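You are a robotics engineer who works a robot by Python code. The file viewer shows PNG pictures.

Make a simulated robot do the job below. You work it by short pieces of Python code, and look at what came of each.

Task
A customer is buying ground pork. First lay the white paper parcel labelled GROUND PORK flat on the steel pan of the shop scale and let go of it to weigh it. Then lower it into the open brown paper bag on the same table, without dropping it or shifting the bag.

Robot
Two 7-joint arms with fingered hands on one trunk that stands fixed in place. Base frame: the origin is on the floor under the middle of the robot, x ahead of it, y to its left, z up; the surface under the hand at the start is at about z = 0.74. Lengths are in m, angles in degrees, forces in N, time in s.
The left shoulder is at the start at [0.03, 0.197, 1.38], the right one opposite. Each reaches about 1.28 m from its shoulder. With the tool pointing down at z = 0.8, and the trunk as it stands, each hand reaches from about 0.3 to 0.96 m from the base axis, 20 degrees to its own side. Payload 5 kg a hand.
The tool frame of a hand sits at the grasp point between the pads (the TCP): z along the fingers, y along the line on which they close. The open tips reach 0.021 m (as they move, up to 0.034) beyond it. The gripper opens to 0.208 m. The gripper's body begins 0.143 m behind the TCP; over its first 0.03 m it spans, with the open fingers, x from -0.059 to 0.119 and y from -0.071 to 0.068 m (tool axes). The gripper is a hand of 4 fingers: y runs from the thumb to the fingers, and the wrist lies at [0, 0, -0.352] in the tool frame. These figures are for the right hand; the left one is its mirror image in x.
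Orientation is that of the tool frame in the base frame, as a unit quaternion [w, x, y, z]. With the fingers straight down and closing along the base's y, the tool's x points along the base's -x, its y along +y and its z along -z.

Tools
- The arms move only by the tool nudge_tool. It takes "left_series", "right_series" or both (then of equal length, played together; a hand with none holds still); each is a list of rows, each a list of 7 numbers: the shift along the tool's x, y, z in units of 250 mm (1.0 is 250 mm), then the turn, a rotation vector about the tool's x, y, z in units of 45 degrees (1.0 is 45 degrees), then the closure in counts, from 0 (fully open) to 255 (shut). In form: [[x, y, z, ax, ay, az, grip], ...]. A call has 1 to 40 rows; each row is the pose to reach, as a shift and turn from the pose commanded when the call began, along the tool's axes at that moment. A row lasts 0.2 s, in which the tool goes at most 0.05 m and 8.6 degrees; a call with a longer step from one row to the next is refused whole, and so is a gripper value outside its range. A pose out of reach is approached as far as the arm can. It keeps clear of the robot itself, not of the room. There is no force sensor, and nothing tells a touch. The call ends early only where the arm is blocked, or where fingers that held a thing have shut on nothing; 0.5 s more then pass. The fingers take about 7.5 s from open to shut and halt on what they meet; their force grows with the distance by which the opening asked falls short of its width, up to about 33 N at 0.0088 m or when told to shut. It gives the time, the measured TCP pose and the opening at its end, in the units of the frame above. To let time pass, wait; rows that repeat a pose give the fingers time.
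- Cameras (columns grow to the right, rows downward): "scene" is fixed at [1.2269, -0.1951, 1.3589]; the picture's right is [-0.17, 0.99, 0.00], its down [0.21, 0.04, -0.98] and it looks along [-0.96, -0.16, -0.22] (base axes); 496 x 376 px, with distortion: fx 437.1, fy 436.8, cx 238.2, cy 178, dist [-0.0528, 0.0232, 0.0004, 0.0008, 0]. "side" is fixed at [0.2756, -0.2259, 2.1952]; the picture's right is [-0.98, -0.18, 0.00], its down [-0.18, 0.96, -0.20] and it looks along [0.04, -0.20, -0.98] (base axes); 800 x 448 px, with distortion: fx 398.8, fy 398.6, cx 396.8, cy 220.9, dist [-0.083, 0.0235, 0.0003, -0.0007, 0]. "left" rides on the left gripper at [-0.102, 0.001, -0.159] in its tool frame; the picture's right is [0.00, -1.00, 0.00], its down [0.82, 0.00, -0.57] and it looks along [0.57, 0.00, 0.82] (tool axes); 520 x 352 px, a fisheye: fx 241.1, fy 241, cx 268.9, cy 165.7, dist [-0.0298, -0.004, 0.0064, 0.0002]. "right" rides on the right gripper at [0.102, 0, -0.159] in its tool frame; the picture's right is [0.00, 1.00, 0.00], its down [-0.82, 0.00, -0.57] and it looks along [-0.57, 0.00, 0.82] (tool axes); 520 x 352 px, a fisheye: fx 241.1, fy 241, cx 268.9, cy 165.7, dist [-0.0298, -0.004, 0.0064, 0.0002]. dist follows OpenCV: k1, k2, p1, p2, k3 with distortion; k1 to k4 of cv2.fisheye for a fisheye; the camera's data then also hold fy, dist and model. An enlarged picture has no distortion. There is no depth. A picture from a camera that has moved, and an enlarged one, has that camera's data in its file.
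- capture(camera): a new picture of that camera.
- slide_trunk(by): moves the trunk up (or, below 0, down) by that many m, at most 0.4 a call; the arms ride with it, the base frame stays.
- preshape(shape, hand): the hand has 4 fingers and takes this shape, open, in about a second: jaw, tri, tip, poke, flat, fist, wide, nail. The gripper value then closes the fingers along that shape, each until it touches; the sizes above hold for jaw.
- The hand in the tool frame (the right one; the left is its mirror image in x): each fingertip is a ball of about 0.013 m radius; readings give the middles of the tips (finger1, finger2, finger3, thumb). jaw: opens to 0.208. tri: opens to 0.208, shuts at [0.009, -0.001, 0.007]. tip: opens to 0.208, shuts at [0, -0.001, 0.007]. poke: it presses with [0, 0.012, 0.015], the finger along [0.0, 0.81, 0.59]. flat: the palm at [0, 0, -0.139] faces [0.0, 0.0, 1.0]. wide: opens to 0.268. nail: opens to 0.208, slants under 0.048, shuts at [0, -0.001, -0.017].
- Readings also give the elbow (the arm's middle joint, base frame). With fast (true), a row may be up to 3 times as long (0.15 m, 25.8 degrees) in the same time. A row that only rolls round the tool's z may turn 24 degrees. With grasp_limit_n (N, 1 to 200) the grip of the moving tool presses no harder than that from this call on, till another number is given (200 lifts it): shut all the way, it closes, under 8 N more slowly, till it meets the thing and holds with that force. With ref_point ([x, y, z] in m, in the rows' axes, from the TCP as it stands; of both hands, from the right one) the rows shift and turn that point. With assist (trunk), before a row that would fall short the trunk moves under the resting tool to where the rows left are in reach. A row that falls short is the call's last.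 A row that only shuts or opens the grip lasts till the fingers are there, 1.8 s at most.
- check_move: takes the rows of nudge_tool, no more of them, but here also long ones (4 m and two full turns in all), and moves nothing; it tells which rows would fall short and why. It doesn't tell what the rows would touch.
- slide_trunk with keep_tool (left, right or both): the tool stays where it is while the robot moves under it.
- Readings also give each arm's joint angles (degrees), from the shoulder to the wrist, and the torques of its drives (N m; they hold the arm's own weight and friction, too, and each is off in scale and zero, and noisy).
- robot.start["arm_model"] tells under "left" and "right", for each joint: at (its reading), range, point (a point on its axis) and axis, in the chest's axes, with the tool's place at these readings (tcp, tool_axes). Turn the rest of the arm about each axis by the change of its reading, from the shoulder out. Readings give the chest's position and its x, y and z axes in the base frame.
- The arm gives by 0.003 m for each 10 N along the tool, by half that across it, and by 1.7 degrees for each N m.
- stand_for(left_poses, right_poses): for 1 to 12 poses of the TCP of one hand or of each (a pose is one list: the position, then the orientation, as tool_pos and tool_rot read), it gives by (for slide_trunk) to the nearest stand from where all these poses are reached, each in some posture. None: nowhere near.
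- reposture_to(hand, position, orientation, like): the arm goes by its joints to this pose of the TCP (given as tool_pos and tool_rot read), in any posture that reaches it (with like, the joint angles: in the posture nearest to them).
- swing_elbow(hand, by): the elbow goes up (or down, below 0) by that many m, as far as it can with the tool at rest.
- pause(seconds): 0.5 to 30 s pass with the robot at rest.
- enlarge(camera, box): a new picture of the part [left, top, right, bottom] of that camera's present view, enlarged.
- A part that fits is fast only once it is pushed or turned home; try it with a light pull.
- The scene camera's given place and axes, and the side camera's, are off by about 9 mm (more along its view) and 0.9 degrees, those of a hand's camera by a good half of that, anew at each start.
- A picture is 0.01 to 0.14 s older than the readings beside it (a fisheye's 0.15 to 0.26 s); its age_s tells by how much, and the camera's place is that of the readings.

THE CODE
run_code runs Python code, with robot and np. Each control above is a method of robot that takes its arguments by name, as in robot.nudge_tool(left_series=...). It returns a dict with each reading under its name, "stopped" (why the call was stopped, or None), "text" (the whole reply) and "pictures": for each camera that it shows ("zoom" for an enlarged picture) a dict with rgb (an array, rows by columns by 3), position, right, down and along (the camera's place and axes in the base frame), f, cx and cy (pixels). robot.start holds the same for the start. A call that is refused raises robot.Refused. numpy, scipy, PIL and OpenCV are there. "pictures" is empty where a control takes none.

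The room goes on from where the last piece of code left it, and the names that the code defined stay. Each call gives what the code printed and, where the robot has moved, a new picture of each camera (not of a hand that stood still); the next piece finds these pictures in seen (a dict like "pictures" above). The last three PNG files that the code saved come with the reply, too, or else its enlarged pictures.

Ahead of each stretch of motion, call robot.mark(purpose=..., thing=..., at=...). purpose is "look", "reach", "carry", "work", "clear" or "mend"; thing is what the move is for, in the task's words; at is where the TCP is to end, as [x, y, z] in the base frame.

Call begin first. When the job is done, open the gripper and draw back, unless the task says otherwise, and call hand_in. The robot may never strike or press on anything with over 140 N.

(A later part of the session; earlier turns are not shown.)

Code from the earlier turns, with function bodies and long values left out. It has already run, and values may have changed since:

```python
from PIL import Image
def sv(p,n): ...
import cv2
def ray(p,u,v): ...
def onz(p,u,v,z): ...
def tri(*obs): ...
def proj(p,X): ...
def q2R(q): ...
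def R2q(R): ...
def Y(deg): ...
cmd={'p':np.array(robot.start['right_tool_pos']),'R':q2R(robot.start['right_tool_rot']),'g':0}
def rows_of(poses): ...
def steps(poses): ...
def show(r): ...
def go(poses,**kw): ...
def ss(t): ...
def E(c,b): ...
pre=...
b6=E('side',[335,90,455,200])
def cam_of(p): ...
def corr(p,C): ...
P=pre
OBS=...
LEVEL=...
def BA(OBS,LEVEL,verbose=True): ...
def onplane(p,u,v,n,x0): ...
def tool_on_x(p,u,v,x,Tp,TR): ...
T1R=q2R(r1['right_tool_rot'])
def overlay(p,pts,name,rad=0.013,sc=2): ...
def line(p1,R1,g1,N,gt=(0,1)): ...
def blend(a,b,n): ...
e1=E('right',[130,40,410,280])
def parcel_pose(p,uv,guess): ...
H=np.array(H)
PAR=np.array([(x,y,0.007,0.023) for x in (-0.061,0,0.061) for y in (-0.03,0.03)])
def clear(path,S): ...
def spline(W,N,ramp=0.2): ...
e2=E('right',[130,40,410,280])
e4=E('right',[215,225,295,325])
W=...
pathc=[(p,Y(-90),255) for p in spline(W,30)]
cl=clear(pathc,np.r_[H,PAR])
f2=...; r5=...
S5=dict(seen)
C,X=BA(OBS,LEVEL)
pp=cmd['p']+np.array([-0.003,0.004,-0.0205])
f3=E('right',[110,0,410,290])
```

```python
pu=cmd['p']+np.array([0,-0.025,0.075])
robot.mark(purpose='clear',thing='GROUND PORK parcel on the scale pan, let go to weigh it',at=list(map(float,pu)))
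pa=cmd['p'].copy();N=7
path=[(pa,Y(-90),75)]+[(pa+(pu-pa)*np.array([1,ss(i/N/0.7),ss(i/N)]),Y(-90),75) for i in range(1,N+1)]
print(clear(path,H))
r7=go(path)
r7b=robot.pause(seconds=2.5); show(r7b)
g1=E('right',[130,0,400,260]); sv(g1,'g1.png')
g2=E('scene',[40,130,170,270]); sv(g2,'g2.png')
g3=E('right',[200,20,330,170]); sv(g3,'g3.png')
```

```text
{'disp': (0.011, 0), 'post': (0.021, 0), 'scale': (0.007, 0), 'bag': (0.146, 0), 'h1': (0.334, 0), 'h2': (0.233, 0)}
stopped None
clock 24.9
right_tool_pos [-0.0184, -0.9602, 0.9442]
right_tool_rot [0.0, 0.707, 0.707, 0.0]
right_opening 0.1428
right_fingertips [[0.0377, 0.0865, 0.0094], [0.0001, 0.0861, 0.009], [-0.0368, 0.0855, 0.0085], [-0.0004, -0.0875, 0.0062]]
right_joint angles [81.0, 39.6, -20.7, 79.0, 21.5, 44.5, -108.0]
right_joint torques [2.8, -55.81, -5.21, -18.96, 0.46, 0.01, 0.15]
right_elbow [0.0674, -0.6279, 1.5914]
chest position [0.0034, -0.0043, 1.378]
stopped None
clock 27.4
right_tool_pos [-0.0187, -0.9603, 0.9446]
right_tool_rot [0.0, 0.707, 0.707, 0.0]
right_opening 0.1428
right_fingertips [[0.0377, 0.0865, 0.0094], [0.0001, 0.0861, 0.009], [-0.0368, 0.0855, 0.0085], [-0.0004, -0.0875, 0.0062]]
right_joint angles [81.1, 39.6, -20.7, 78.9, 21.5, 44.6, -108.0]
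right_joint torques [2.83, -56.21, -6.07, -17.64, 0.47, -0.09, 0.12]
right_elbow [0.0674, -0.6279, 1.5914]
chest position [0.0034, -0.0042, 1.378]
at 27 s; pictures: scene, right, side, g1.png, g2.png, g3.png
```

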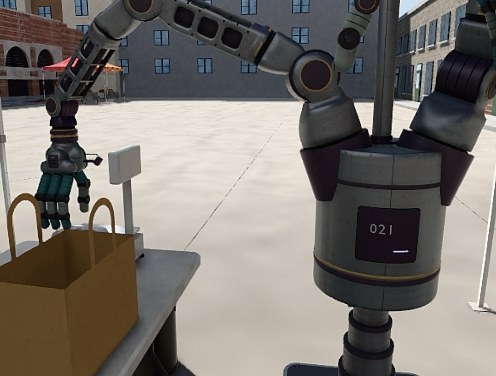

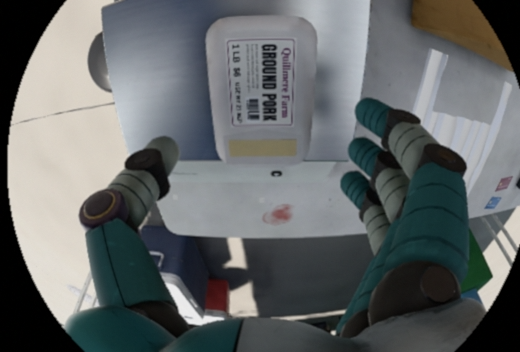

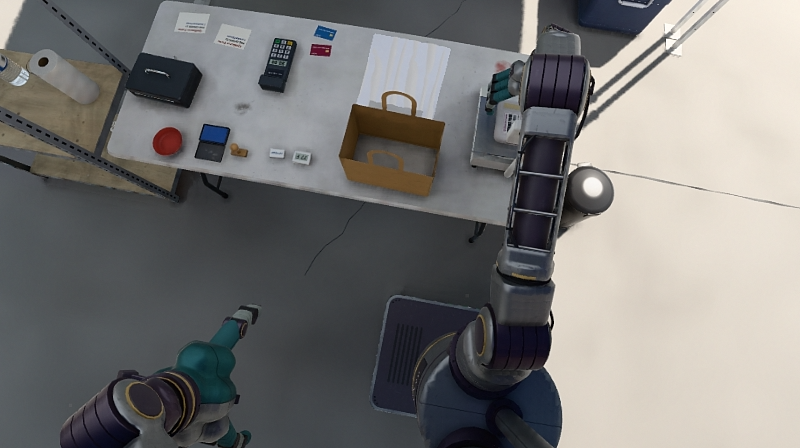

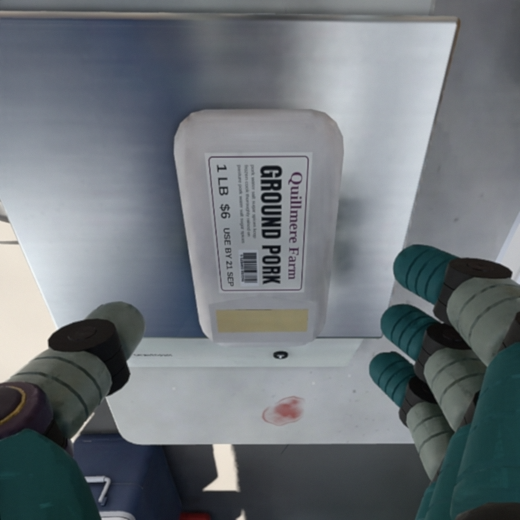

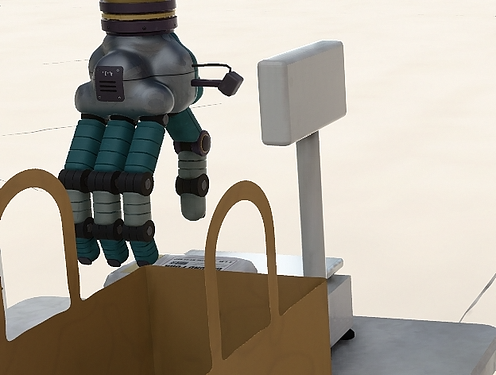

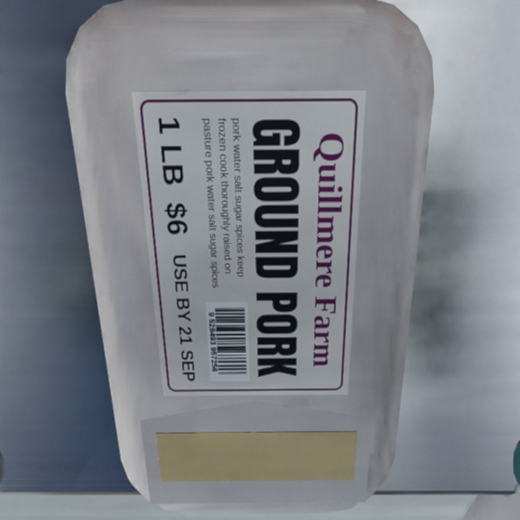

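```python
print(parcel_pose(g3,[(132,92),(365,91),(348,395),(164,396)],[-0.02,-0.94,0.9]))
zr=0.9774
far=[onz(corr(P['r_bag1'],C),52,262,zr),onz(corr(P['r_bag1'],C),66,425,zr),onz(corr(P['r_bag2'],C),89,280,zr),onz(corr(P['r_bag2'],C),96,368,zr)]
near=[onz(corr(P['r_bag1'],C),467,277,zr),onz(corr(P['r_bag1'],C),444,435,zr),onz(corr(P['r_bag2'],C),427,290,zr),onz(corr(P['r_bag2'],C),416,375,zr)]
print(np.array(far),np.array(near))
h1=E('side',[338,140,378,170]); h2=E('side',[345,95,385,125]); h3=E('scene',[40,125,110,180])
sv(h1,'h1.png');sv(h2,'h2.png');sv(h3,'h3.png')
q=corr(b6,C)
print([onz(q,*a,zr) for a in [(245,60),(340,78),(500,110),(590,128)]],[onz(q,*a,zr) for a in [(190,280),(280,298),(450,333),(545,353)]])
T5p=np.array(r5['right_tool_pos'])
for n,u,v,x in [('k1',428,152,0.053),('tk1',106,203,0.019)]: print(n,tool_on_x(corr(S5['right'],C),u,v,x,T5p,T1R))
```

```text
(array([-0.02  , -0.935 ,  0.8897]), array([-0.7552, -0.6537,  0.5556]), np.float64(0.416779609800642))
[[ 0.2284 -0.8316  0.9774]
 [ 0.3096 -0.8345  0.9774]
 [ 0.4583 -0.8407  0.9774]
 [ 0.5247 -0.8435  0.9774]] [[ 0.2354 -0.6342  0.9774]
 [ 0.3154 -0.6377  0.9774]
 [ 0.4663 -0.6434  0.9774]
 [ 0.5313 -0.6453  0.9774]]
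[array([ 0.5215, -0.8426,  0.9774]), array([ 0.4409, -0.8406,  0.9774]), array([ 0.3059, -0.8358,  0.9774]), array([ 0.2304, -0.8332,  0.9774])] [array([ 0.5271, -0.6459,  0.9774]), array([ 0.4529, -0.6437,  0.9774]), array([ 0.3135, -0.6388,  0.9774]), array([ 0.2361, -0.6357,  0.9774])]
k1 [ 0.053   0.0815 -0.0752]
tk1 [ 0.019  -0.0915 -0.0759]
at 27 s; pictures: h1.png, h2.png, h3.png
```

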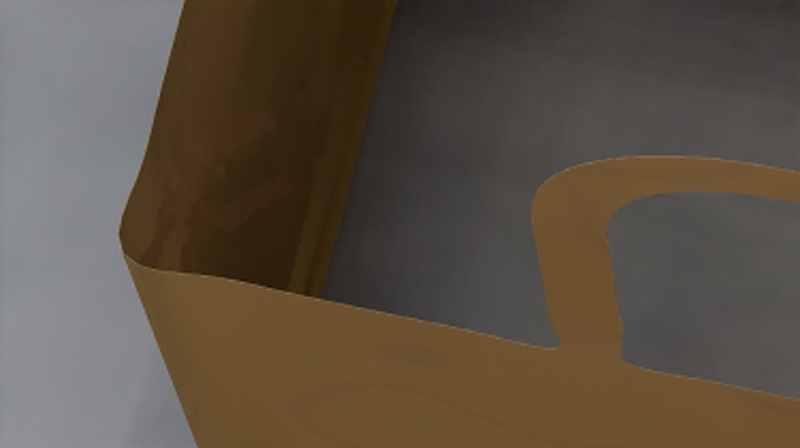

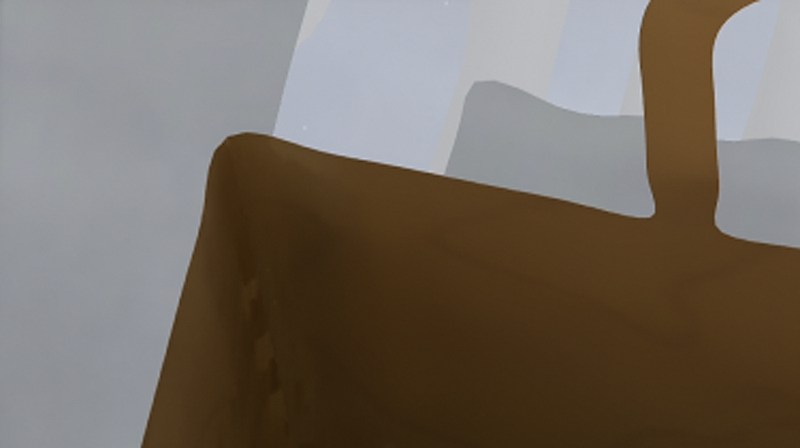

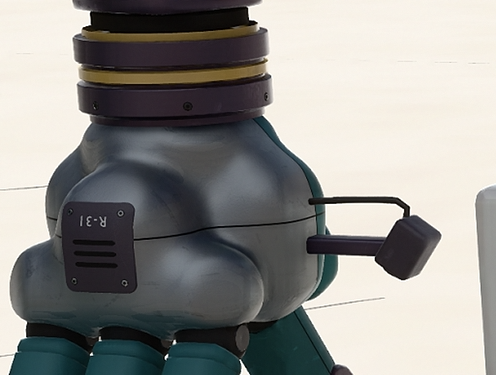

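```python
T7p=np.array(r7b['right_tool_pos'])
for u,v,y in [(432,243,0.012),(441,235,-0.012),(10,285,0.047),(46,195,0.0),(378,258,0.012),(402,280,0.012)]:
    print(T1R.inv().apply(onplane(corr(h3,C),u,v,[1,0,0],T7p+[y,0,0])-T7p))
tgt=np.array([-0.0187,-0.960,0.872])
pg2=cmd['p']+tgt-T7p
robot.mark(purpose='reach',thing='weighed GROUND PORK parcel on the pan',at=list(map(float,tgt)))
r8=go(line(pg2,Y(-90),90,6))
i1=E('right',[130,20,410,280]); sv(i1,'i1.png')
```

```text
[ 0.1297  0.012  -0.1794]
[ 0.1222 -0.012  -0.1788]
[-0.0605  0.047  -0.1607]
[-0.0692  0.     -0.1947]
[ 0.1026  0.012  -0.1717]
[ 0.1137  0.012  -0.1617]
stopped None
clock 29.0
right_tool_pos [-0.0183, -0.9606, 0.8715]
right_tool_rot [0.0, 0.707, 0.707, 0.0]
right_opening 0.1356
right_fingertips [[0.0372, 0.0801, 0.0077], [-0.0003, 0.0809, 0.0083], [-0.0375, 0.0798, 0.0095], [-0.0003, -0.083, 0.0055]]
right_joint angles [82.7, 45.9, -18.5, 76.5, 22.7, 40.6, -108.5]
right_joint torques [2.66, -56.76, -4.93, -16.83, 0.56, -0.13, 0.14]
right_elbow [0.063, -0.6454, 1.5392]
chest position [0.0034, -0.0042, 1.3781]
at 29 s; pictures: scene, right, side, i1.png
```

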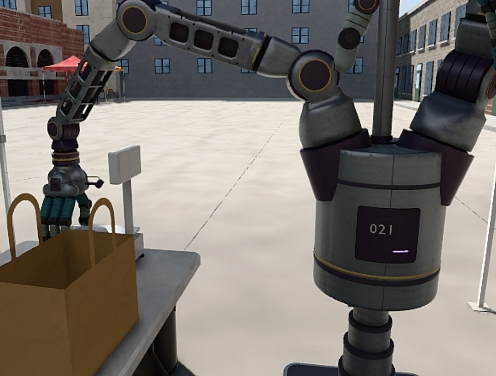

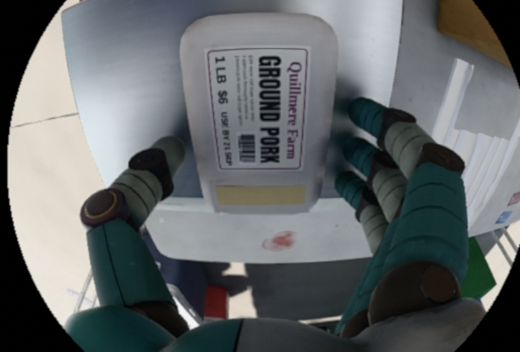

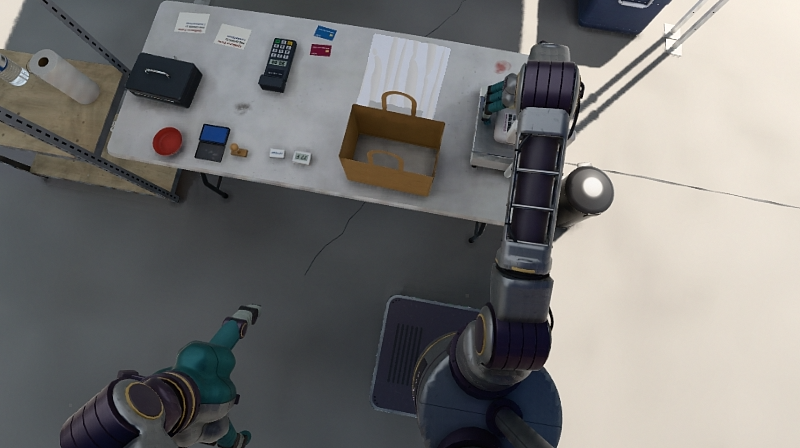

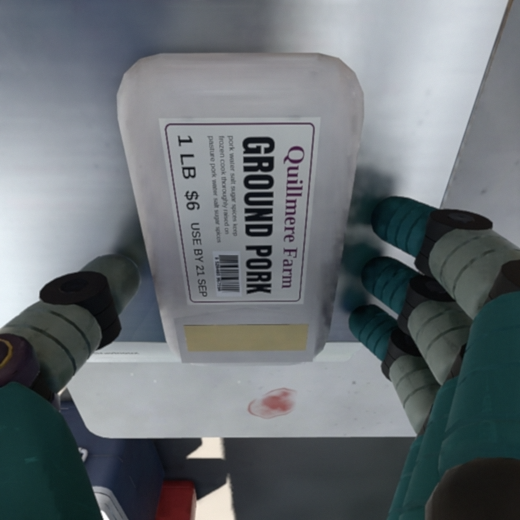

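```python
print(parcel_pose(i1,[(158,118),(321,117),(305,304),(187,305)],[-0.02,-0.94,0.9]))
r9=go([(cmd['p'],Y(-90),255)],grasp_limit_n=24)
robot.mark(purpose='carry',thing='GROUND PORK parcel into the open brown paper bag',at=[0.381,-0.772,0.768])
if 0.085<r9['right_opening']<0.11:
    r10=go(line(cmd['p']+[0.012,0,0.055],Y(-90),255,5))
    i2=E('right',[130,20,410,280]); sv(i2,'i2.png')
    i3=E('scene',[20,140,150,270]); sv(i3,'i3.png')
```

```text
(array([-0.0182, -0.9335,  0.891 ]), array([-0.0097, -0.2941,  0.6507]), np.float64(1.0693893446322704))
stopped None
clock 32.2
right_tool_pos [-0.0183, -0.9605, 0.8718]
right_tool_rot [0.001, 0.707, 0.707, 0.001]
right_opening 0.0934
right_fingertips [[0.0375, 0.057, 0.0076], [0.0004, 0.0568, 0.0075], [-0.0378, 0.058, 0.0082], [0.0001, -0.0654, 0.005]]
right_joint angles [82.9, 45.9, -18.3, 76.6, 22.8, 40.5, -108.7]
right_joint torques [2.26, -60.26, -5.5, -17.76, 0.44, 0.03, 0.23]
right_elbow [0.063, -0.6454, 1.5392]
chest position [0.0033, -0.0046, 1.378]
stopped None
clock 34.3
right_tool_pos [-0.0056, -0.9588, 0.9283]
right_tool_rot [0.002, 0.706, 0.708, -0.001]
right_opening 0.0934
right_fingertips [[0.0375, 0.057, 0.0076], [0.0004, 0.0568, 0.0075], [-0.0378, 0.058, 0.0082], [0.0001, -0.0654, 0.005]]
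right_joint angles [80.8, 40.5, -19.6, 79.3, 20.9, 42.8, -106.8]
right_joint torques [3.0, -60.16, -5.9, -18.86, 0.63, -0.13, 0.13]
right_elbow [0.0696, -0.6302, 1.5824]
chest position [0.0034, -0.0047, 1.378]
at 34 s; pictures: scene, right, side, i2.png, i3.png
```

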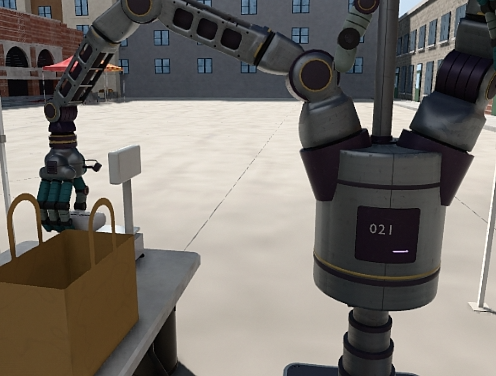

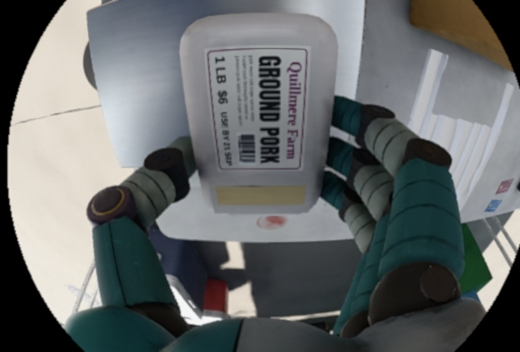

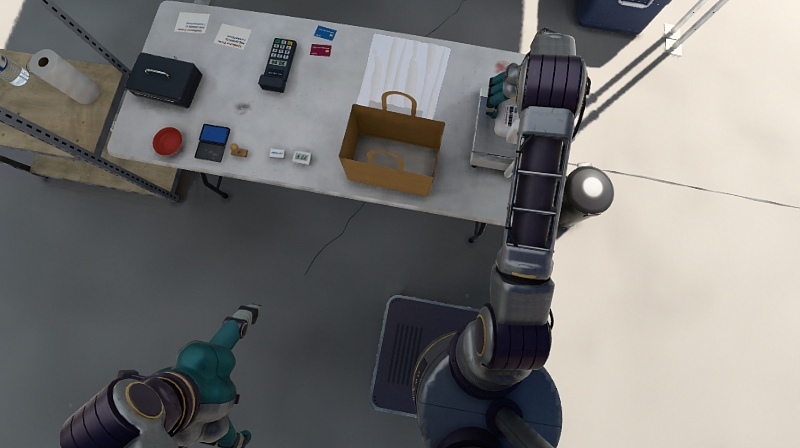

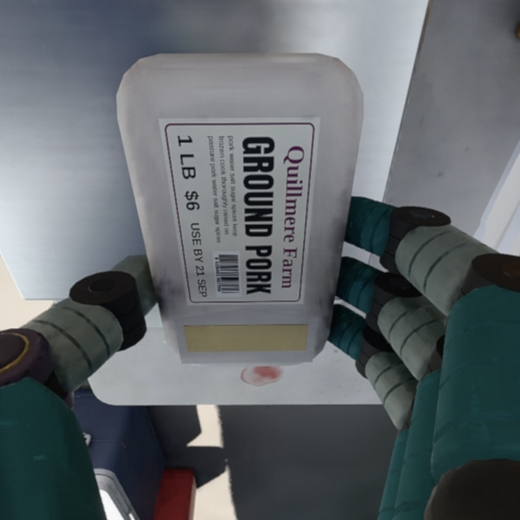

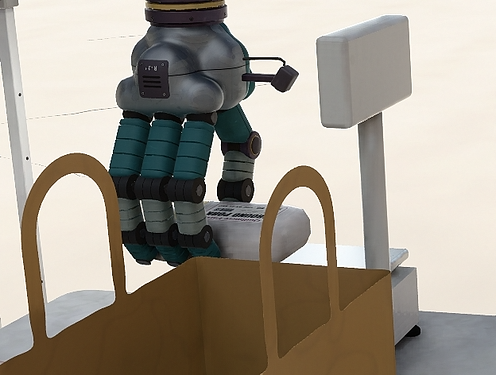

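```python
print('far handle',tri((corr(P['r_bag2'],C),49,345),(corr(P['c_bag'],C),88,26),(corr(b6,C),418,8)))
print('near handle',tri((corr(P['r_bag2'],C),465,355),(corr(P['c_bag'],C),342,41),(corr(b6,C),362,251)))
print(tri((corr(P['c_bag'],C),88,26),(corr(b6,C),418,8)),tri((corr(P['c_bag'],C),342,41),(corr(b6,C),362,251)))
PAR2=PAR+[0.027,0,0,0]
T10p=np.array(r10['right_tool_pos']); print(cmd['p']-T10p)
W=[cmd['p'],(0.04,-0.955,0.99),(0.115,-0.925,1.075),(0.20,-0.865,1.145),(0.29,-0.805,1.172),(0.35,-0.778,1.172),(0.383,-0.771,1.158)]
N=22
pathd=[(p,Y(-90-2.2*ss((i+1)/N)),255) for i,p in enumerate(spline(W,N,0.28))]
cl=clear(pathd,np.r_[H,PAR2]);print(steps(pathd),cl)
if min(v[0] for v in cl.values())>0.01:
    r11=go(pathd)
    j1=E('right',[100,0,440,200]); sv(j1,'j1.png')
    j2=E('scene',[0,60,190,300]); sv(j2,'j2.png')
    j3=E('side',[320,50,470,200]); sv(j3,'j3.png')
```

```text
far handle (array([ 0.3803, -0.8279,  1.1238]), [0.007429707679747193, 0.006358102948376016, 0.006442783162215739])
near handle (array([ 0.387 , -0.6411,  1.1203]), [0.012424879526154516, 0.008228752298320716, 0.005856210800220353])
(array([ 0.3742, -0.8325,  1.1173]), [0.0027293943612402673, 0.0027293943612402786]) (array([ 0.3808, -0.6387,  1.1161]), [0.0024185789629316235, 0.0024185789629318387])
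[-0.0004  0.0001  0.0006]
(np.float64(0.03395426620947687), np.float64(0.1495867768595113)) {'disp': (0.032, 4), 'post': (0.056, 0), 'scale': (0.061, 0), 'bag': (0.094, 7), 'h1': (0.021, 21), 'h2': (0.013, 21)}
stopped None
clock 39.1
right_tool_pos [0.3835, -0.7716, 1.1568]
right_tool_rot [0.0, 0.721, 0.693, 0.0]
right_opening 0.0933
right_fingertips [[0.0375, 0.057, 0.0076], [0.0004, 0.0568, 0.0075], [-0.0378, 0.058, 0.0082], [0.0001, -0.0654, 0.005]]
right_joint angles [34.3, 17.8, -25.4, 95.7, -3.8, 50.9, -53.2]
right_joint torques [-6.28, -43.18, 2.45, -22.13, 0.71, -0.07, 0.18]
right_elbow [0.1711, -0.4572, 1.7568]
chest position [0.0039, -0.0036, 1.3781]
at 39 s; pictures: scene, right, side, j1.png, j2.png, j3.png
```

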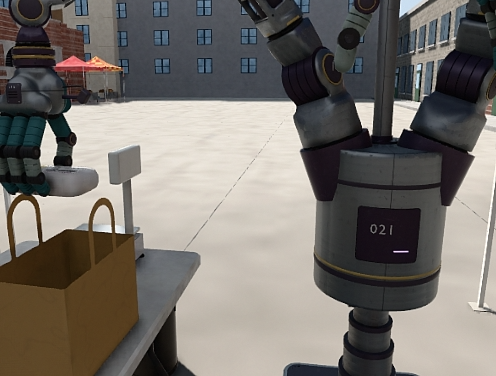

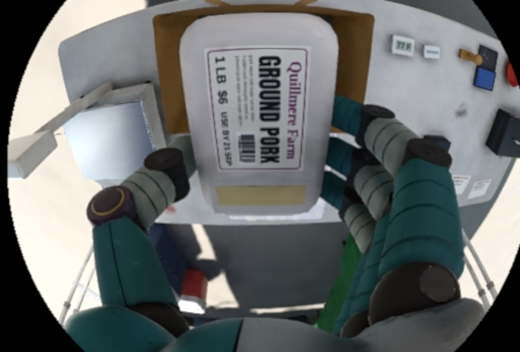

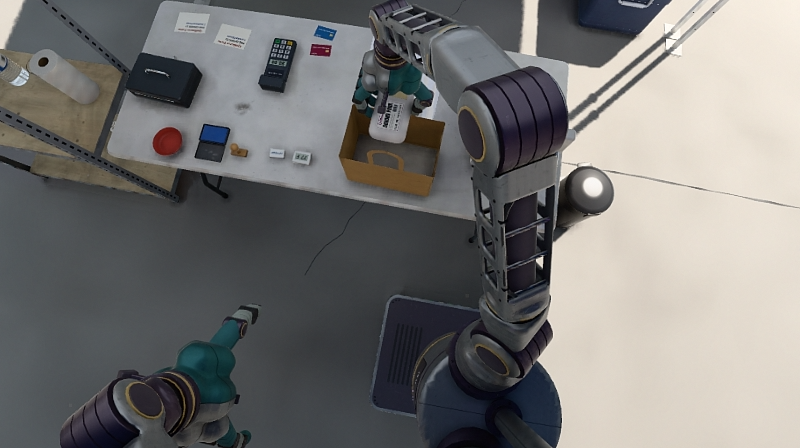

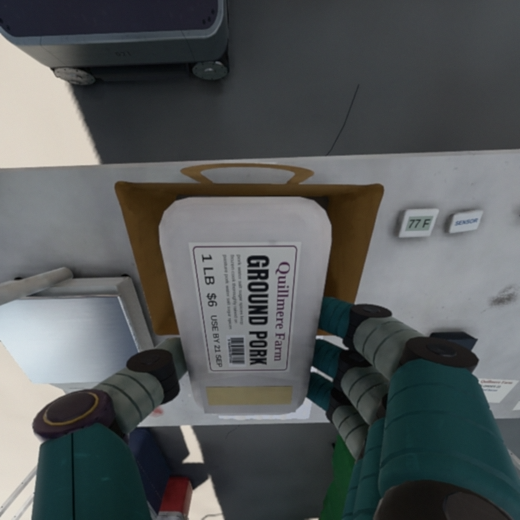

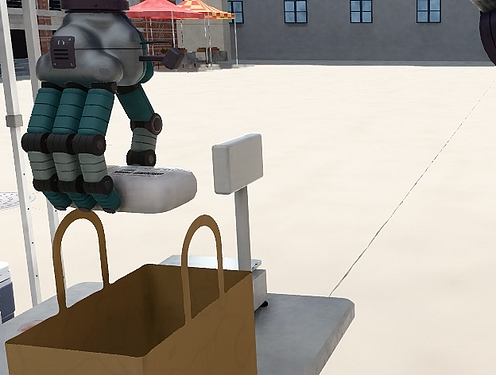

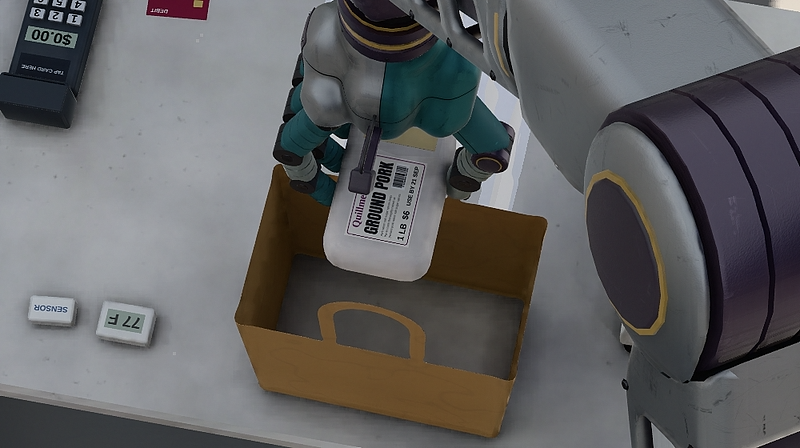

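```python
S11=dict(seen)
k1=E('right',[140,0,270,70]); k2=E('right',[260,0,390,70]); k3=E('scene',[0,160,70,260]); k4=E('scene',[60,160,140,280]); k5=E('side',[362,85,422,145]); k6=E('scene',[20,150,105,205])
for n in ('k4','k5','k6','k1','k2','k3'): sv(globals()[n],n+'.png')
q=corr(j1,C)
print([onz(q,*a,zr) for a in [(116,183),(383,186),(170,183),(330,185),(157,334)]], onz(q,247,165,1.116))
```

```text
[array([ 0.2327, -0.6359,  0.9774]), array([ 0.5421, -0.6507,  0.9774]), array([ 0.2948, -0.6383,  0.9774]), array([ 0.48  , -0.6474,  0.9774]), array([ 0.224 , -0.8281,  0.9774])] [ 0.3875 -0.6432  1.116 ]
at 39 s; pictures: k1.png, k2.png, k3.png
```

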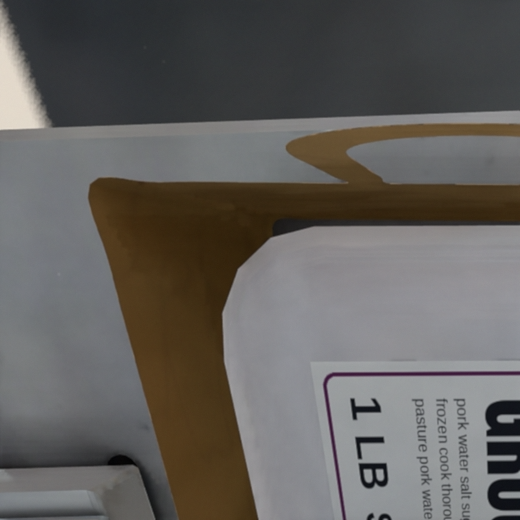

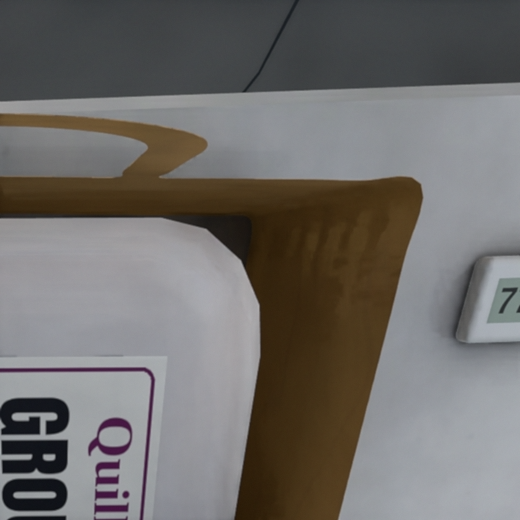

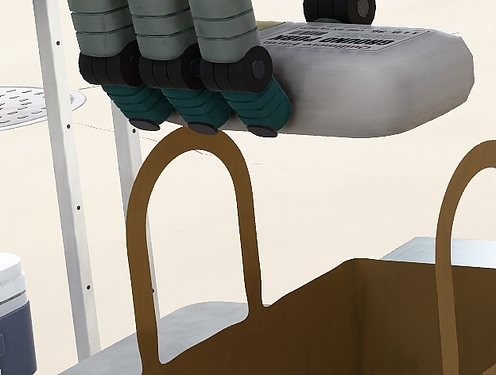

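View /workdir/runs/start0/k4.png

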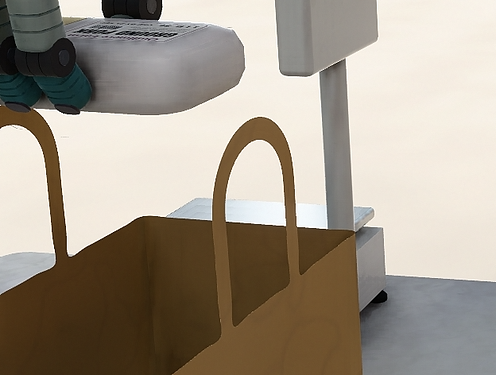

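View /workdir/runs/start0/k5.png

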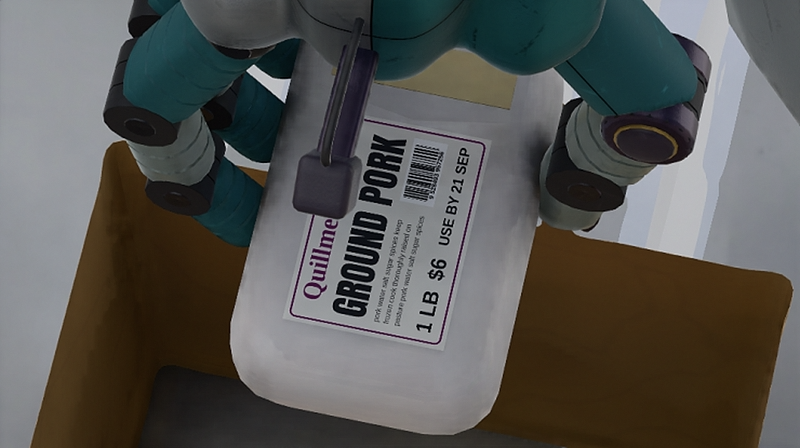

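View /workdir/runs/start0/k6.png

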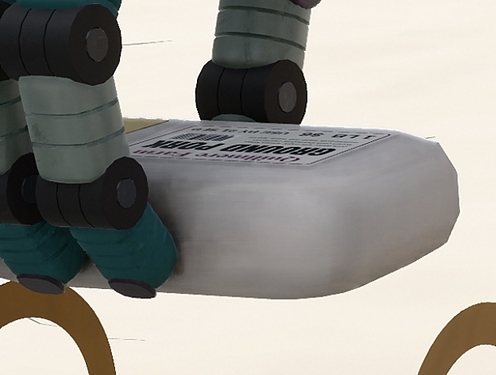

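```python
OBS['L2-+']=[(k1,311,362),(k5,444,351),(k6,396,131)]
OBS['L2++']=[(k2,168,356),(k5,282,319),(k6,351,168)]
OBS['L2--']=[(j1,208,373),(k5,491,139)]
OBS['k2']=[(k6,126,193),(k5,172,200),(j1,372,310)]
OBS['k1']=[(k6,98,44),(k5,136,128),(j1,447,349)]
OBS['tk2']=[(k6,288,97),(k5,584,192),(j1,149,357)]
OBS['rim-+']+=[(k1,93,181)];OBS['rim++']+=[(k2,418,180)];OBS['rim--']+=[(j1,157,334)]
C,X=BA(OBS,LEVEL)
T11p=np.array(r11['right_tool_pos']);T11R=q2R(r11['right_tool_rot'])
def tl(v): return T11R.inv().apply(v-T11p)
for n in ('k1','k2','tk2','L2-+','L2++','rim-+','rim++','rim--','rim+-','bot-+','bot++','bot--','bot+-'): print(n,tl(X[n]))
zr=np.mean([X[n][2] for n in LEVEL[2]])
for nm,pp_,pts in [('near k1',k1,[(160,182),(340,183)]),('near k2',k2,[(170,178),(340,180)]),('near b6',b6,[(280,298),(450,333)]),('far b6',b6,[(340,78),(500,110)]),('r1',P['r_bag1'],[(66,425),(444,435)]),('r2',P['r_bag2'],[(89,280),(427,290)])]:
    print(nm,[tl(onz(corr(pp_,C),*a,zr)) for a in pts])
for a,b in [((88,26),(418,6)),((342,41),(362,250))]:
    t=tri((corr(P['c_bag'],C),*a),(corr(b6,C),*b));print('handle top',tl(t[0]),t)
```

```text
rms 1.2095712922503186 max 17.291700414319404
[[-0.0052  0.0029 -0.0102]
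 [-0.0012  0.0018 -0.0057]
 [ 0.002  -0.0004 -0.0013]] [[ 0.2045  0.4117  0.0847]
 [-0.0257  0.1994  0.3937]
 [ 0.1695  0.6658 -0.2009]]
L-- [ 0.0695 -0.685   0.7819] [0.0009 0.0009 0.0038]
L-+ [ 0.0699 -0.5965  0.7824] [0.0009 0.0008 0.0038]
L++ [ 0.1322 -0.5965  0.7821] [0.0008 0.0008 0.0037]
L+- [ 0.1318 -0.6849  0.7822] [0.0008 0.0009 0.0038]
T-+ [ 0.0658 -0.6989  0.7822] [0.0009 0.0009 0.0038]
T++ [ 0.1368 -0.6989  0.7825] [0.0009 0.0009 0.0038]
T+- [ 0.1363 -0.7193  0.7823] [0.0009 0.0009 0.0038]
T-- [ 0.0657 -0.7187  0.7824] [0.0009 0.0009 0.0038]
pan++ [ 0.097  -0.8071  0.8385] [0.0012 0.001  0.0038]
pan+- [ 0.0973 -1.0317  0.8383] [0.0015 0.002  0.004 ]
pan-+ [-0.2168 -0.8054  0.8385] [0.0021 0.0016 0.0039]
pan-- [-0.2173 -1.0317  0.8381] [0.0025 0.0023 0.004 ]
rim-+ [ 0.229  -0.6361  0.9759] [0.0014 0.001  0.0035]
rim-- [ 0.2219 -0.8308  0.976 ] [0.0012 0.0012 0.0035]
rim+- [ 0.5345 -0.8421  0.9764] [0.0017 0.0016 0.0035]
rim++ [ 0.5409 -0.6482  0.9762] [0.0012 0.0012 0.0035]
bot-+ [ 0.2279 -0.6369  0.735 ] [0.0012 0.0011 0.004 ]
bot-- [ 0.2202 -0.8283  0.7346] [0.0013 0.0019 0.0041]
bot+- [ 0.5352 -0.84    0.7347] [0.0018 0.0022 0.0041]
bot++ [ 0.5409 -0.6485  0.7349] [0.0017 0.0018 0.0041]
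tare [-0.0024 -1.0901  0.7867] [0.0044 0.014  0.0257]
spot1 [ 0.1656 -1.0471  0.7348] [0.0016 0.0023 0.004 ]
spot2 [ 0.1594 -1.0935  0.7347] [0.0017 0.0025 0.004 ]
spot3 [ 0.1935 -0.9444  0.7348] [0.0015 0.0019 0.0041]
spot4 [ 0.1228 -1.0218  0.7349] [0.0016 0.0022 0.004 ]
disp [-0.1477 -0.76    1.1521] [0.0026 0.0024 0.0042]
L2-+ [ 0.3537 -0.6814  1.1743] [0.0013 0.0011 0.0034]
L2++ [ 0.4155 -0.683   1.1727] [0.0012 0.0012 0.0034]
L2-- [ 0.3507 -0.7686  1.1756] [0.0013 0.0027 0.0052]
k2 [ 0.4655 -0.7244  1.1723] [0.0016 0.0015 0.0036]
k1 [ 0.4749 -0.7228  1.2267] [0.0016 0.0014 0.0035]
tk2 [ 0.3121 -0.7515  1.1785] [0.0016 0.0017 0.0036]
k1 [ 0.0523  0.0894 -0.0699]
k2 [ 0.0504  0.0801 -0.0155]
tk2 [ 0.0172 -0.0722 -0.0217]
L2-+ [ 0.089  -0.0333 -0.0175]
L2++ [ 0.0898  0.0285 -0.0159]
rim-+ [ 0.1293 -0.1597  0.1809]
rim++ [0.1295 0.1524 0.1806]
rim-- [-0.0655 -0.1592  0.1808]
rim+- [-0.0645  0.1537  0.1804]
bot-+ [ 0.1284 -0.1608  0.4218]
bot++ [0.1293 0.1524 0.4219]
bot-- [-0.0631 -0.161   0.4222]
bot+- [-0.0624  0.1543  0.4221]
near k1 [array([ 0.1298, -0.132 ,  0.1807]), array([ 0.1297, -0.0626,  0.1807])]
near k2 [array([0.129 , 0.0582, 0.1807]), array([0.1286, 0.123 , 0.1807])]
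near b6 [array([0.1303, 0.0647, 0.1807]), array([ 0.1296, -0.075 ,  0.1807])]
far b6 [array([-0.0673,  0.0607,  0.1807]), array([-0.068 , -0.0747,  0.1807])]
r1 [array([-0.0665, -0.0705,  0.1807]), array([ 0.1311, -0.0729,  0.1807])]
r2 [array([-0.0664,  0.0786,  0.1807]), array([0.1317, 0.0784, 0.1807])]
handle top [-0.0628 -0.0062  0.0404] (array([ 0.3748, -0.8341,  1.1164]), [0.003338534423631428, 0.0033385344236317466])
handle top [ 0.1318 -0.0074  0.0417] (array([ 0.3813, -0.6396,  1.1151]), [0.00259598673216858, 0.002595986732168441])
at 39 s; pictures: none, as the robot has not moved
```

```python
OBS['k1']=OBS['k1'][:2];OBS['k2']=OBS['k2'][:2];OBS['tk2']=OBS['tk2'][:2]
C,X=BA(OBS,LEVEL,False); print(C[:,:3],np.degrees(C[:,3:]))
for n in ('k1','k2','tk2','L2-+','L2++','rim-+','rim++','rim--','rim+-','bot-+','bot++','bot--','bot+-'): print(n,tl(X[n]),X[n])
def warp(p,xt):
    ys=np.linspace(-0.1,0.1,400);zs=np.linspace(0.02,0.22,400);YY,ZZ=np.meshgrid(ys,zs)
    Pw=T11p+T11R.apply(np.c_[np.full(YY.size,xt),YY.ravel(),ZZ.ravel()])
    uv=proj(corr(p,C),Pw).astype(np.float32).reshape(400,400,2)
    return cv2.remap(p['rgb'],uv[...,0],uv[...,1],cv2.INTER_LINEAR)
rows=[]
for xt in (-0.0675,0.130):
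    ws=[warp(p,xt) for p in (P['c_bag'],b6,P['r_bag2'])]
    m=np.stack([((w[...,0].astype(int)-w[...,2])>30)&(w[...,2]<150) for w in ws],-1).astype(np.uint8)*255
    rows.append(np.hstack(ws+[m]))
Image.fromarray(np.vstack(rows)).save('o1.png')
print(robot.check_move(right_series=rows_of(line(cmd['p']+[0,0,-0.392],cmd['R'],255,20)))['text'])
```

```text
[[-0.0051  0.0028 -0.0105]
 [-0.0013  0.0017 -0.006 ]
 [ 0.0019 -0.0005 -0.0013]] [[ 0.2046  0.4103  0.0703]
 [-0.0325  0.2008  0.3894]
 [ 0.166   0.6728 -0.1917]]
k1 [ 0.0521  0.0893 -0.0697] [ 0.4748 -0.7231  1.2265]
k2 [ 0.051   0.0809 -0.0159] [ 0.4663 -0.7238  1.1727]
tk2 [ 0.0169 -0.0721 -0.0219] [ 0.3121 -0.7519  1.1787]
L2-+ [ 0.089  -0.0333 -0.0176] [ 0.3538 -0.6813  1.1744]
L2++ [ 0.0898  0.0285 -0.016 ] [ 0.4155 -0.683   1.1728]
rim-+ [ 0.1293 -0.1597  0.181 ] [ 0.229  -0.6361  0.9758]
rim++ [0.1295 0.1524 0.1807] [ 0.5409 -0.6482  0.9761]
rim-- [-0.0656 -0.1592  0.1809] [ 0.2218 -0.8308  0.9759]
rim+- [-0.0645  0.1538  0.1804] [ 0.5346 -0.8422  0.9764]
bot-+ [ 0.1285 -0.1608  0.4218] [ 0.2279 -0.6369  0.735 ]
bot++ [0.1293 0.1525 0.422 ] [ 0.541  -0.6484  0.7348]
bot-- [-0.063  -0.161   0.4222] [ 0.2201 -0.8282  0.7346]
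bot+- [-0.0623  0.1543  0.4221] [ 0.5352 -0.84    0.7347]
every row is in reach
right fingertips at the last pose, as now bent (base frame): [[0.441, -0.738, 0.757], [0.439, -0.775, 0.757], [0.439, -0.812, 0.757], [0.318, -0.77, 0.76]]
at 39 s; pictures: scene, side, o1.png
```

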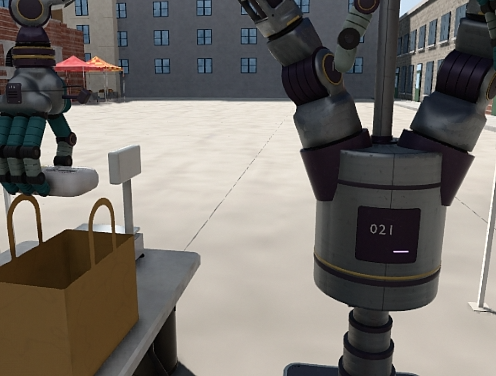

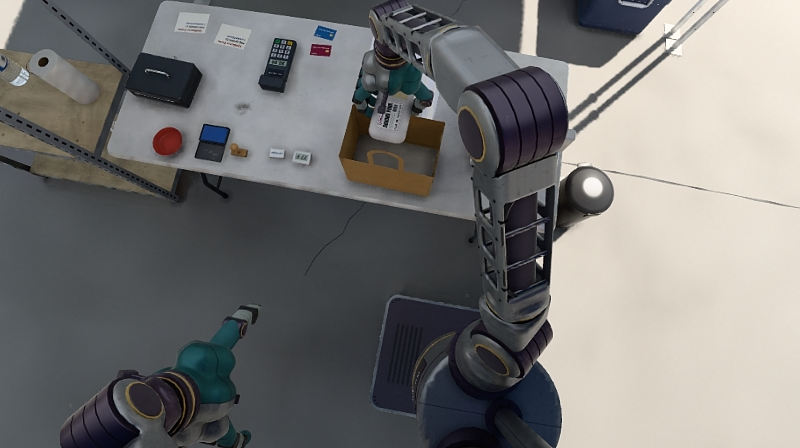

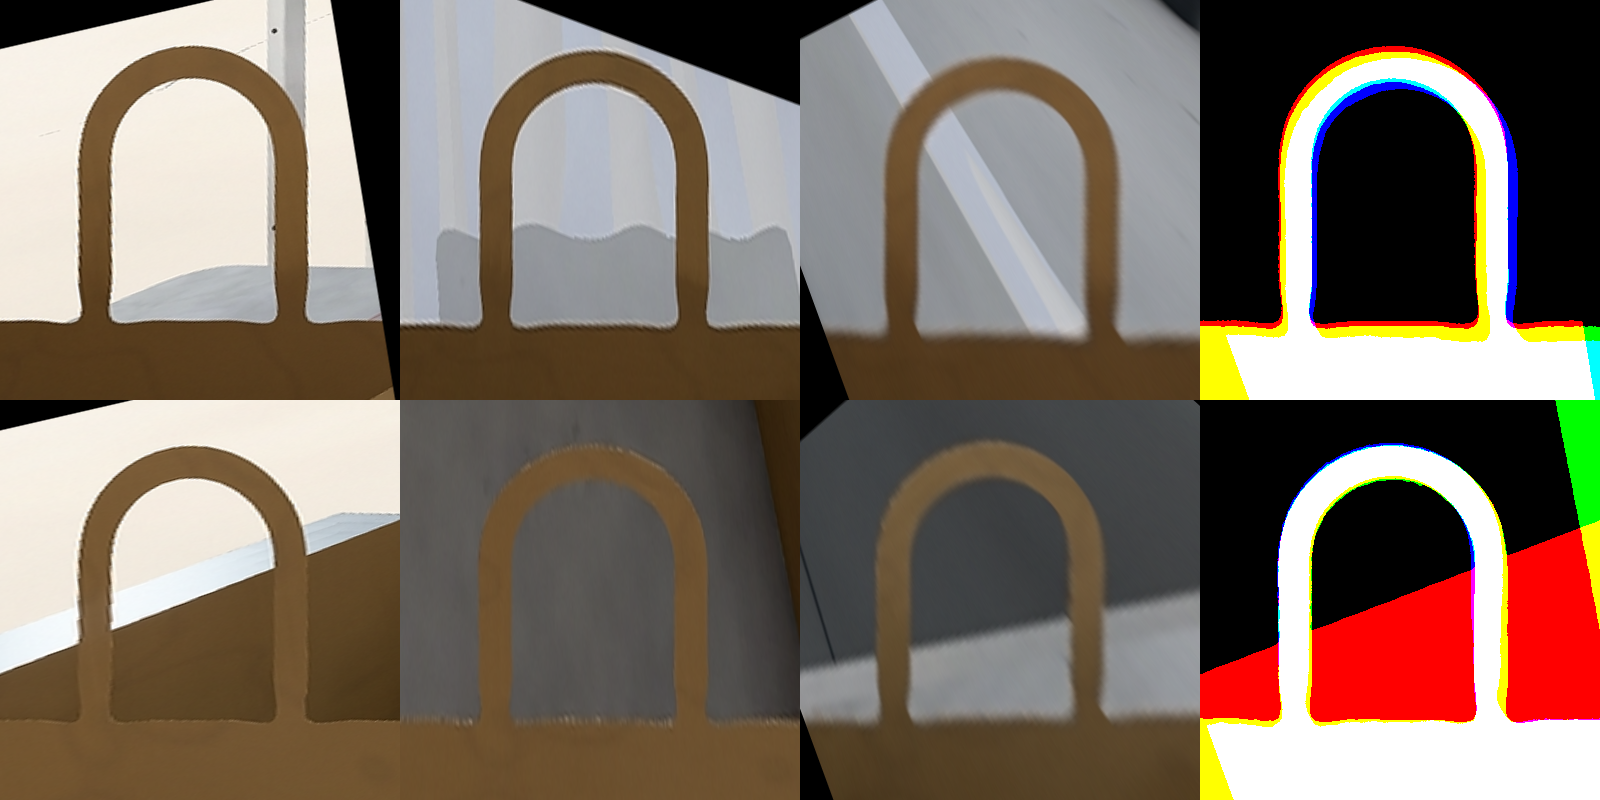

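```python
r12=go(line(cmd['p']+[-0.001,0,-0.17],cmd['R'],255,12))
l1=E('scene',[0,130,150,300]); sv(l1,'l1.png')
l2=E('side',[335,90,455,200]); sv(l2,'l2.png')
l3=E('right',[150,0,390,90]); sv(l3,'l3.png')
```

```text
stopped None
clock 42.0
right_tool_pos [0.3813, -0.7704, 0.9877]
right_tool_rot [0.001, 0.721, 0.693, 0.0]
right_opening 0.0933
right_fingertips [[0.0375, 0.057, 0.0076], [0.0004, 0.0568, 0.0075], [-0.0378, 0.058, 0.0082], [0.0001, -0.0654, 0.005]]
right_joint angles [40.3, 31.1, -23.5, 98.1, 3.2, 35.2, -58.9]
right_joint torques [-7.2, -47.91, -0.3, -17.64, 0.56, -0.09, 0.21]
right_elbow [0.2349, -0.5137, 1.6811]
chest position [0.004, -0.0036, 1.3781]
at 42 s; pictures: scene, right, side, l1.png, l2.png, l3.png
```

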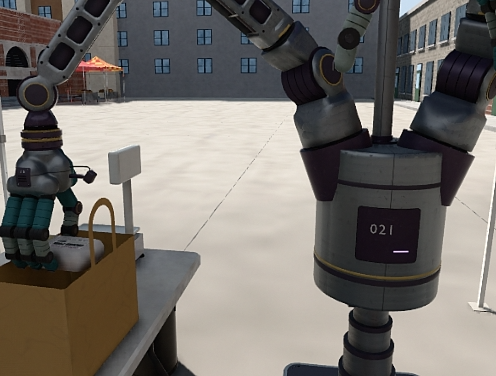

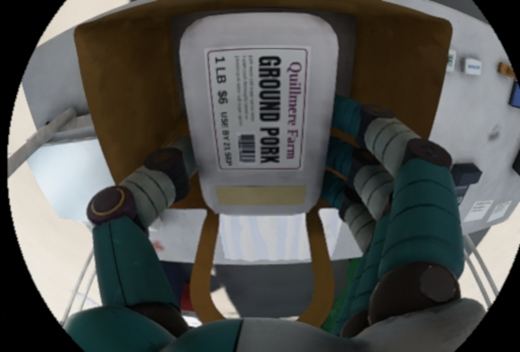

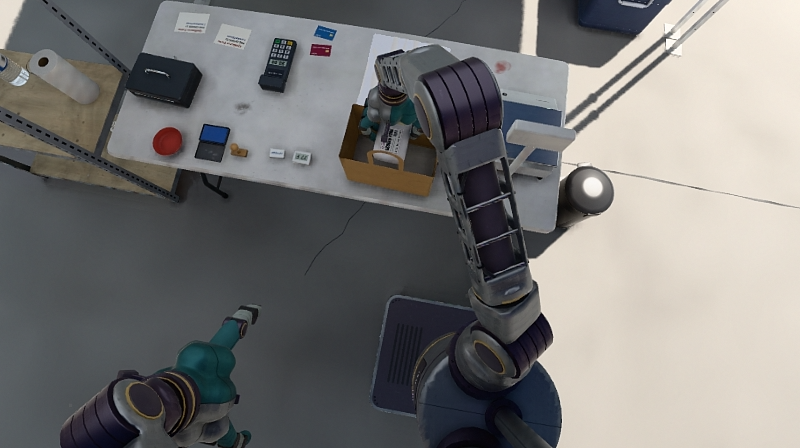

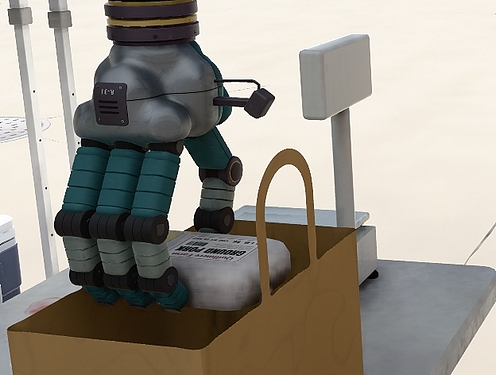

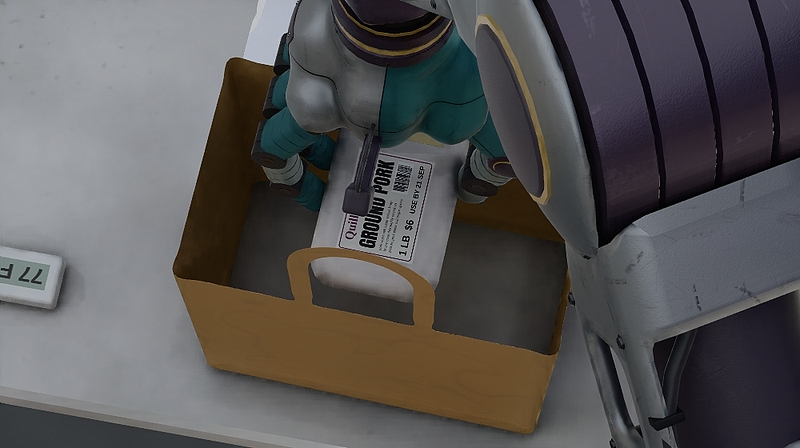

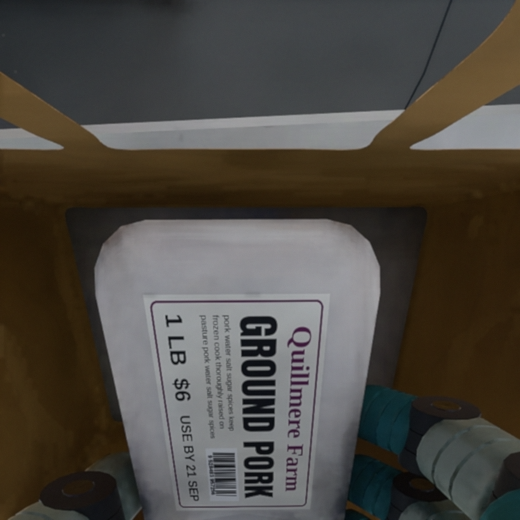

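```python
S12=dict(seen)
T12p=np.array(r12['right_tool_pos']);T12R=q2R(r12['right_tool_rot'])
print('TCP in bag frame',tl(T12p),'cam corner',tl(T12p+T12R.apply([0.126,0,-0.179])),'palm',tl(T12p+T12R.apply([-0.061,0,-0.165])))
print('near rim',[tl(onz(corr(l3,C),*a,0.9765)) for a in [(130,150),(340,149)]],'near floor',[tl(onz(corr(l3,C),*a,0.735)) for a in [(90,208),(400,207)]])
print('far rim',[tl(onz(corr(S12['right'],C),*a,0.9765)) for a in [(185,208),(332,207)]])
def bagshift():
    out=[]
    for cam,box,ref,rois in [('side',[335,90,455,200],b6,[(160,230,250,310),(190,335,260,385),(490,390,560,445)]),('scene',[0,185,150,300],pre['c_bag'],[(170,310,260,370),(410,140,470,200)])]:
        n=E(cam,box)
        for x0,y0,x1,y1 in rois:
            f=lambda p:cv2.GaussianBlur(np.clip((p['rgb'][...,0].astype(np.float32)-p['rgb'][...,2])/(p['rgb'].astype(np.float32).sum(-1)+20),0,0.2),(0,0),1.5)[y0:y1,x0:x1].copy()
            try:
                _,w=cv2.findTransformECC(f(ref),f(n),np.eye(2,3,dtype=np.float32),cv2.MOTION_TRANSLATION)
                out.append((cam,np.round(w[:,2]/n['f']*(1400 if cam=='side' else 1000),1).tolist()))
            except Exception as e: out.append((cam,None))
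    return out
print('bag shift mm',bagshift())
m1=E('scene',[65,160,125,220]);m2=E('side',[368,125,408,165]);sv(m1,'m1.png');sv(m2,'m2.png')
```

```text
TCP in bag frame [ 0.0011 -0.0022  0.1691] cam corner [ 0.1274 -0.0025 -0.0097] palm [-0.0597 -0.0025  0.004 ]
near rim [array([ 0.1293, -0.0396,  0.1803]), array([0.1299, 0.0307, 0.1803])] near floor [array([ 0.1279, -0.1385,  0.4218]), array([0.1294, 0.1296, 0.4218])]
far rim [array([-0.0663, -0.0838,  0.1803]), array([-0.0649,  0.0676,  0.1803])]
bag shift mm [('side', [0.20000000298023224, -0.20000000298023224]), ('side', [-0.0, -0.0]), ('side', [-0.20000000298023224, -0.0]), ('scene', None), ('scene', [-0.0, -0.0])]
at 42 s; pictures: m1.png, m2.png
```

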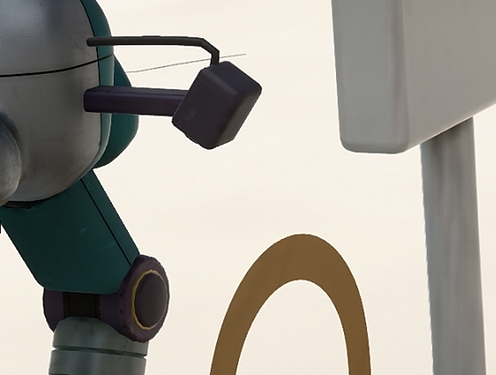

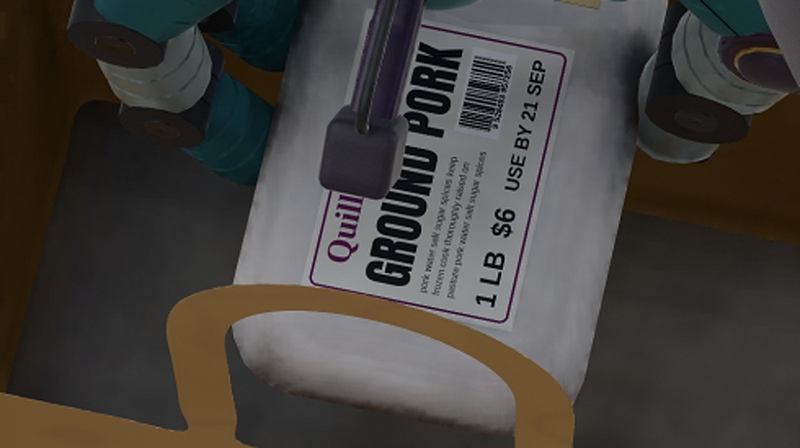

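```python
cc=onplane(corr(m1,C),262,89,T12R.apply([0,1,0]),T12p+T12R.apply([0,-0.008,0])); print('camera edge in bag frame',tl(cc))
pa=cmd['p'].copy();N=12;dx=cmd['R'].apply([-0.0013,0,0])
path=[(pa+dx*ss(i/N/0.25)+np.array([0,0,-0.14])*ss(i/N),cmd['R'],255) for i in range(1,N+1)]
if tl(cc)[0]<0.129:
    r13=go(path)
    print('bag shift mm',bagshift())
    T13p=np.array(r13['right_tool_pos']);T13R=q2R(r13['right_tool_rot'])
    print('TCP in bag frame',tl(T13p),'cam corner',tl(T13p+T13R.apply([0.126,0,-0.179])),'palm',tl(T13p+T13R.apply([-0.061,0,-0.165])))
    n1=E('scene',[0,160,150,310]); sv(n1,'n1.png')
    n2=E('side',[335,90,455,200]); sv(n2,'n2.png')
```

```text
camera edge in bag frame [ 0.1228 -0.0105 -0.0088]
stopped None
clock 44.9
right_tool_pos [0.3796, -0.7735, 0.8453]
right_tool_rot [0.001, 0.721, 0.693, 0.0]
right_opening 0.0933
right_fingertips [[0.0375, 0.057, 0.0076], [0.0004, 0.0568, 0.0075], [-0.0378, 0.058, 0.0082], [0.0001, -0.0654, 0.005]]
right_joint angles [47.2, 44.3, -18.4, 93.7, 6.2, 25.9, -61.5]
right_joint torques [-7.28, -53.7, -0.41, -13.95, 0.56, -0.01, 0.19]
right_elbow [0.269, -0.5654, 1.5782]
chest position [0.0041, -0.0038, 1.3781]
bag shift mm [('side', [0.10000000149011612, -0.10000000149011612]), ('side', [-0.0, -0.0]), ('side', [-0.20000000298023224, -0.0]), ('scene', None), ('scene', [-0.0, -0.0])]
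TCP in bag frame [-0.0021 -0.0038  0.3115] cam corner [ 0.1242 -0.0041  0.1327] palm [-0.0628 -0.0041  0.1464]
at 45 s; pictures: scene, right, side, n1.png, n2.png
```

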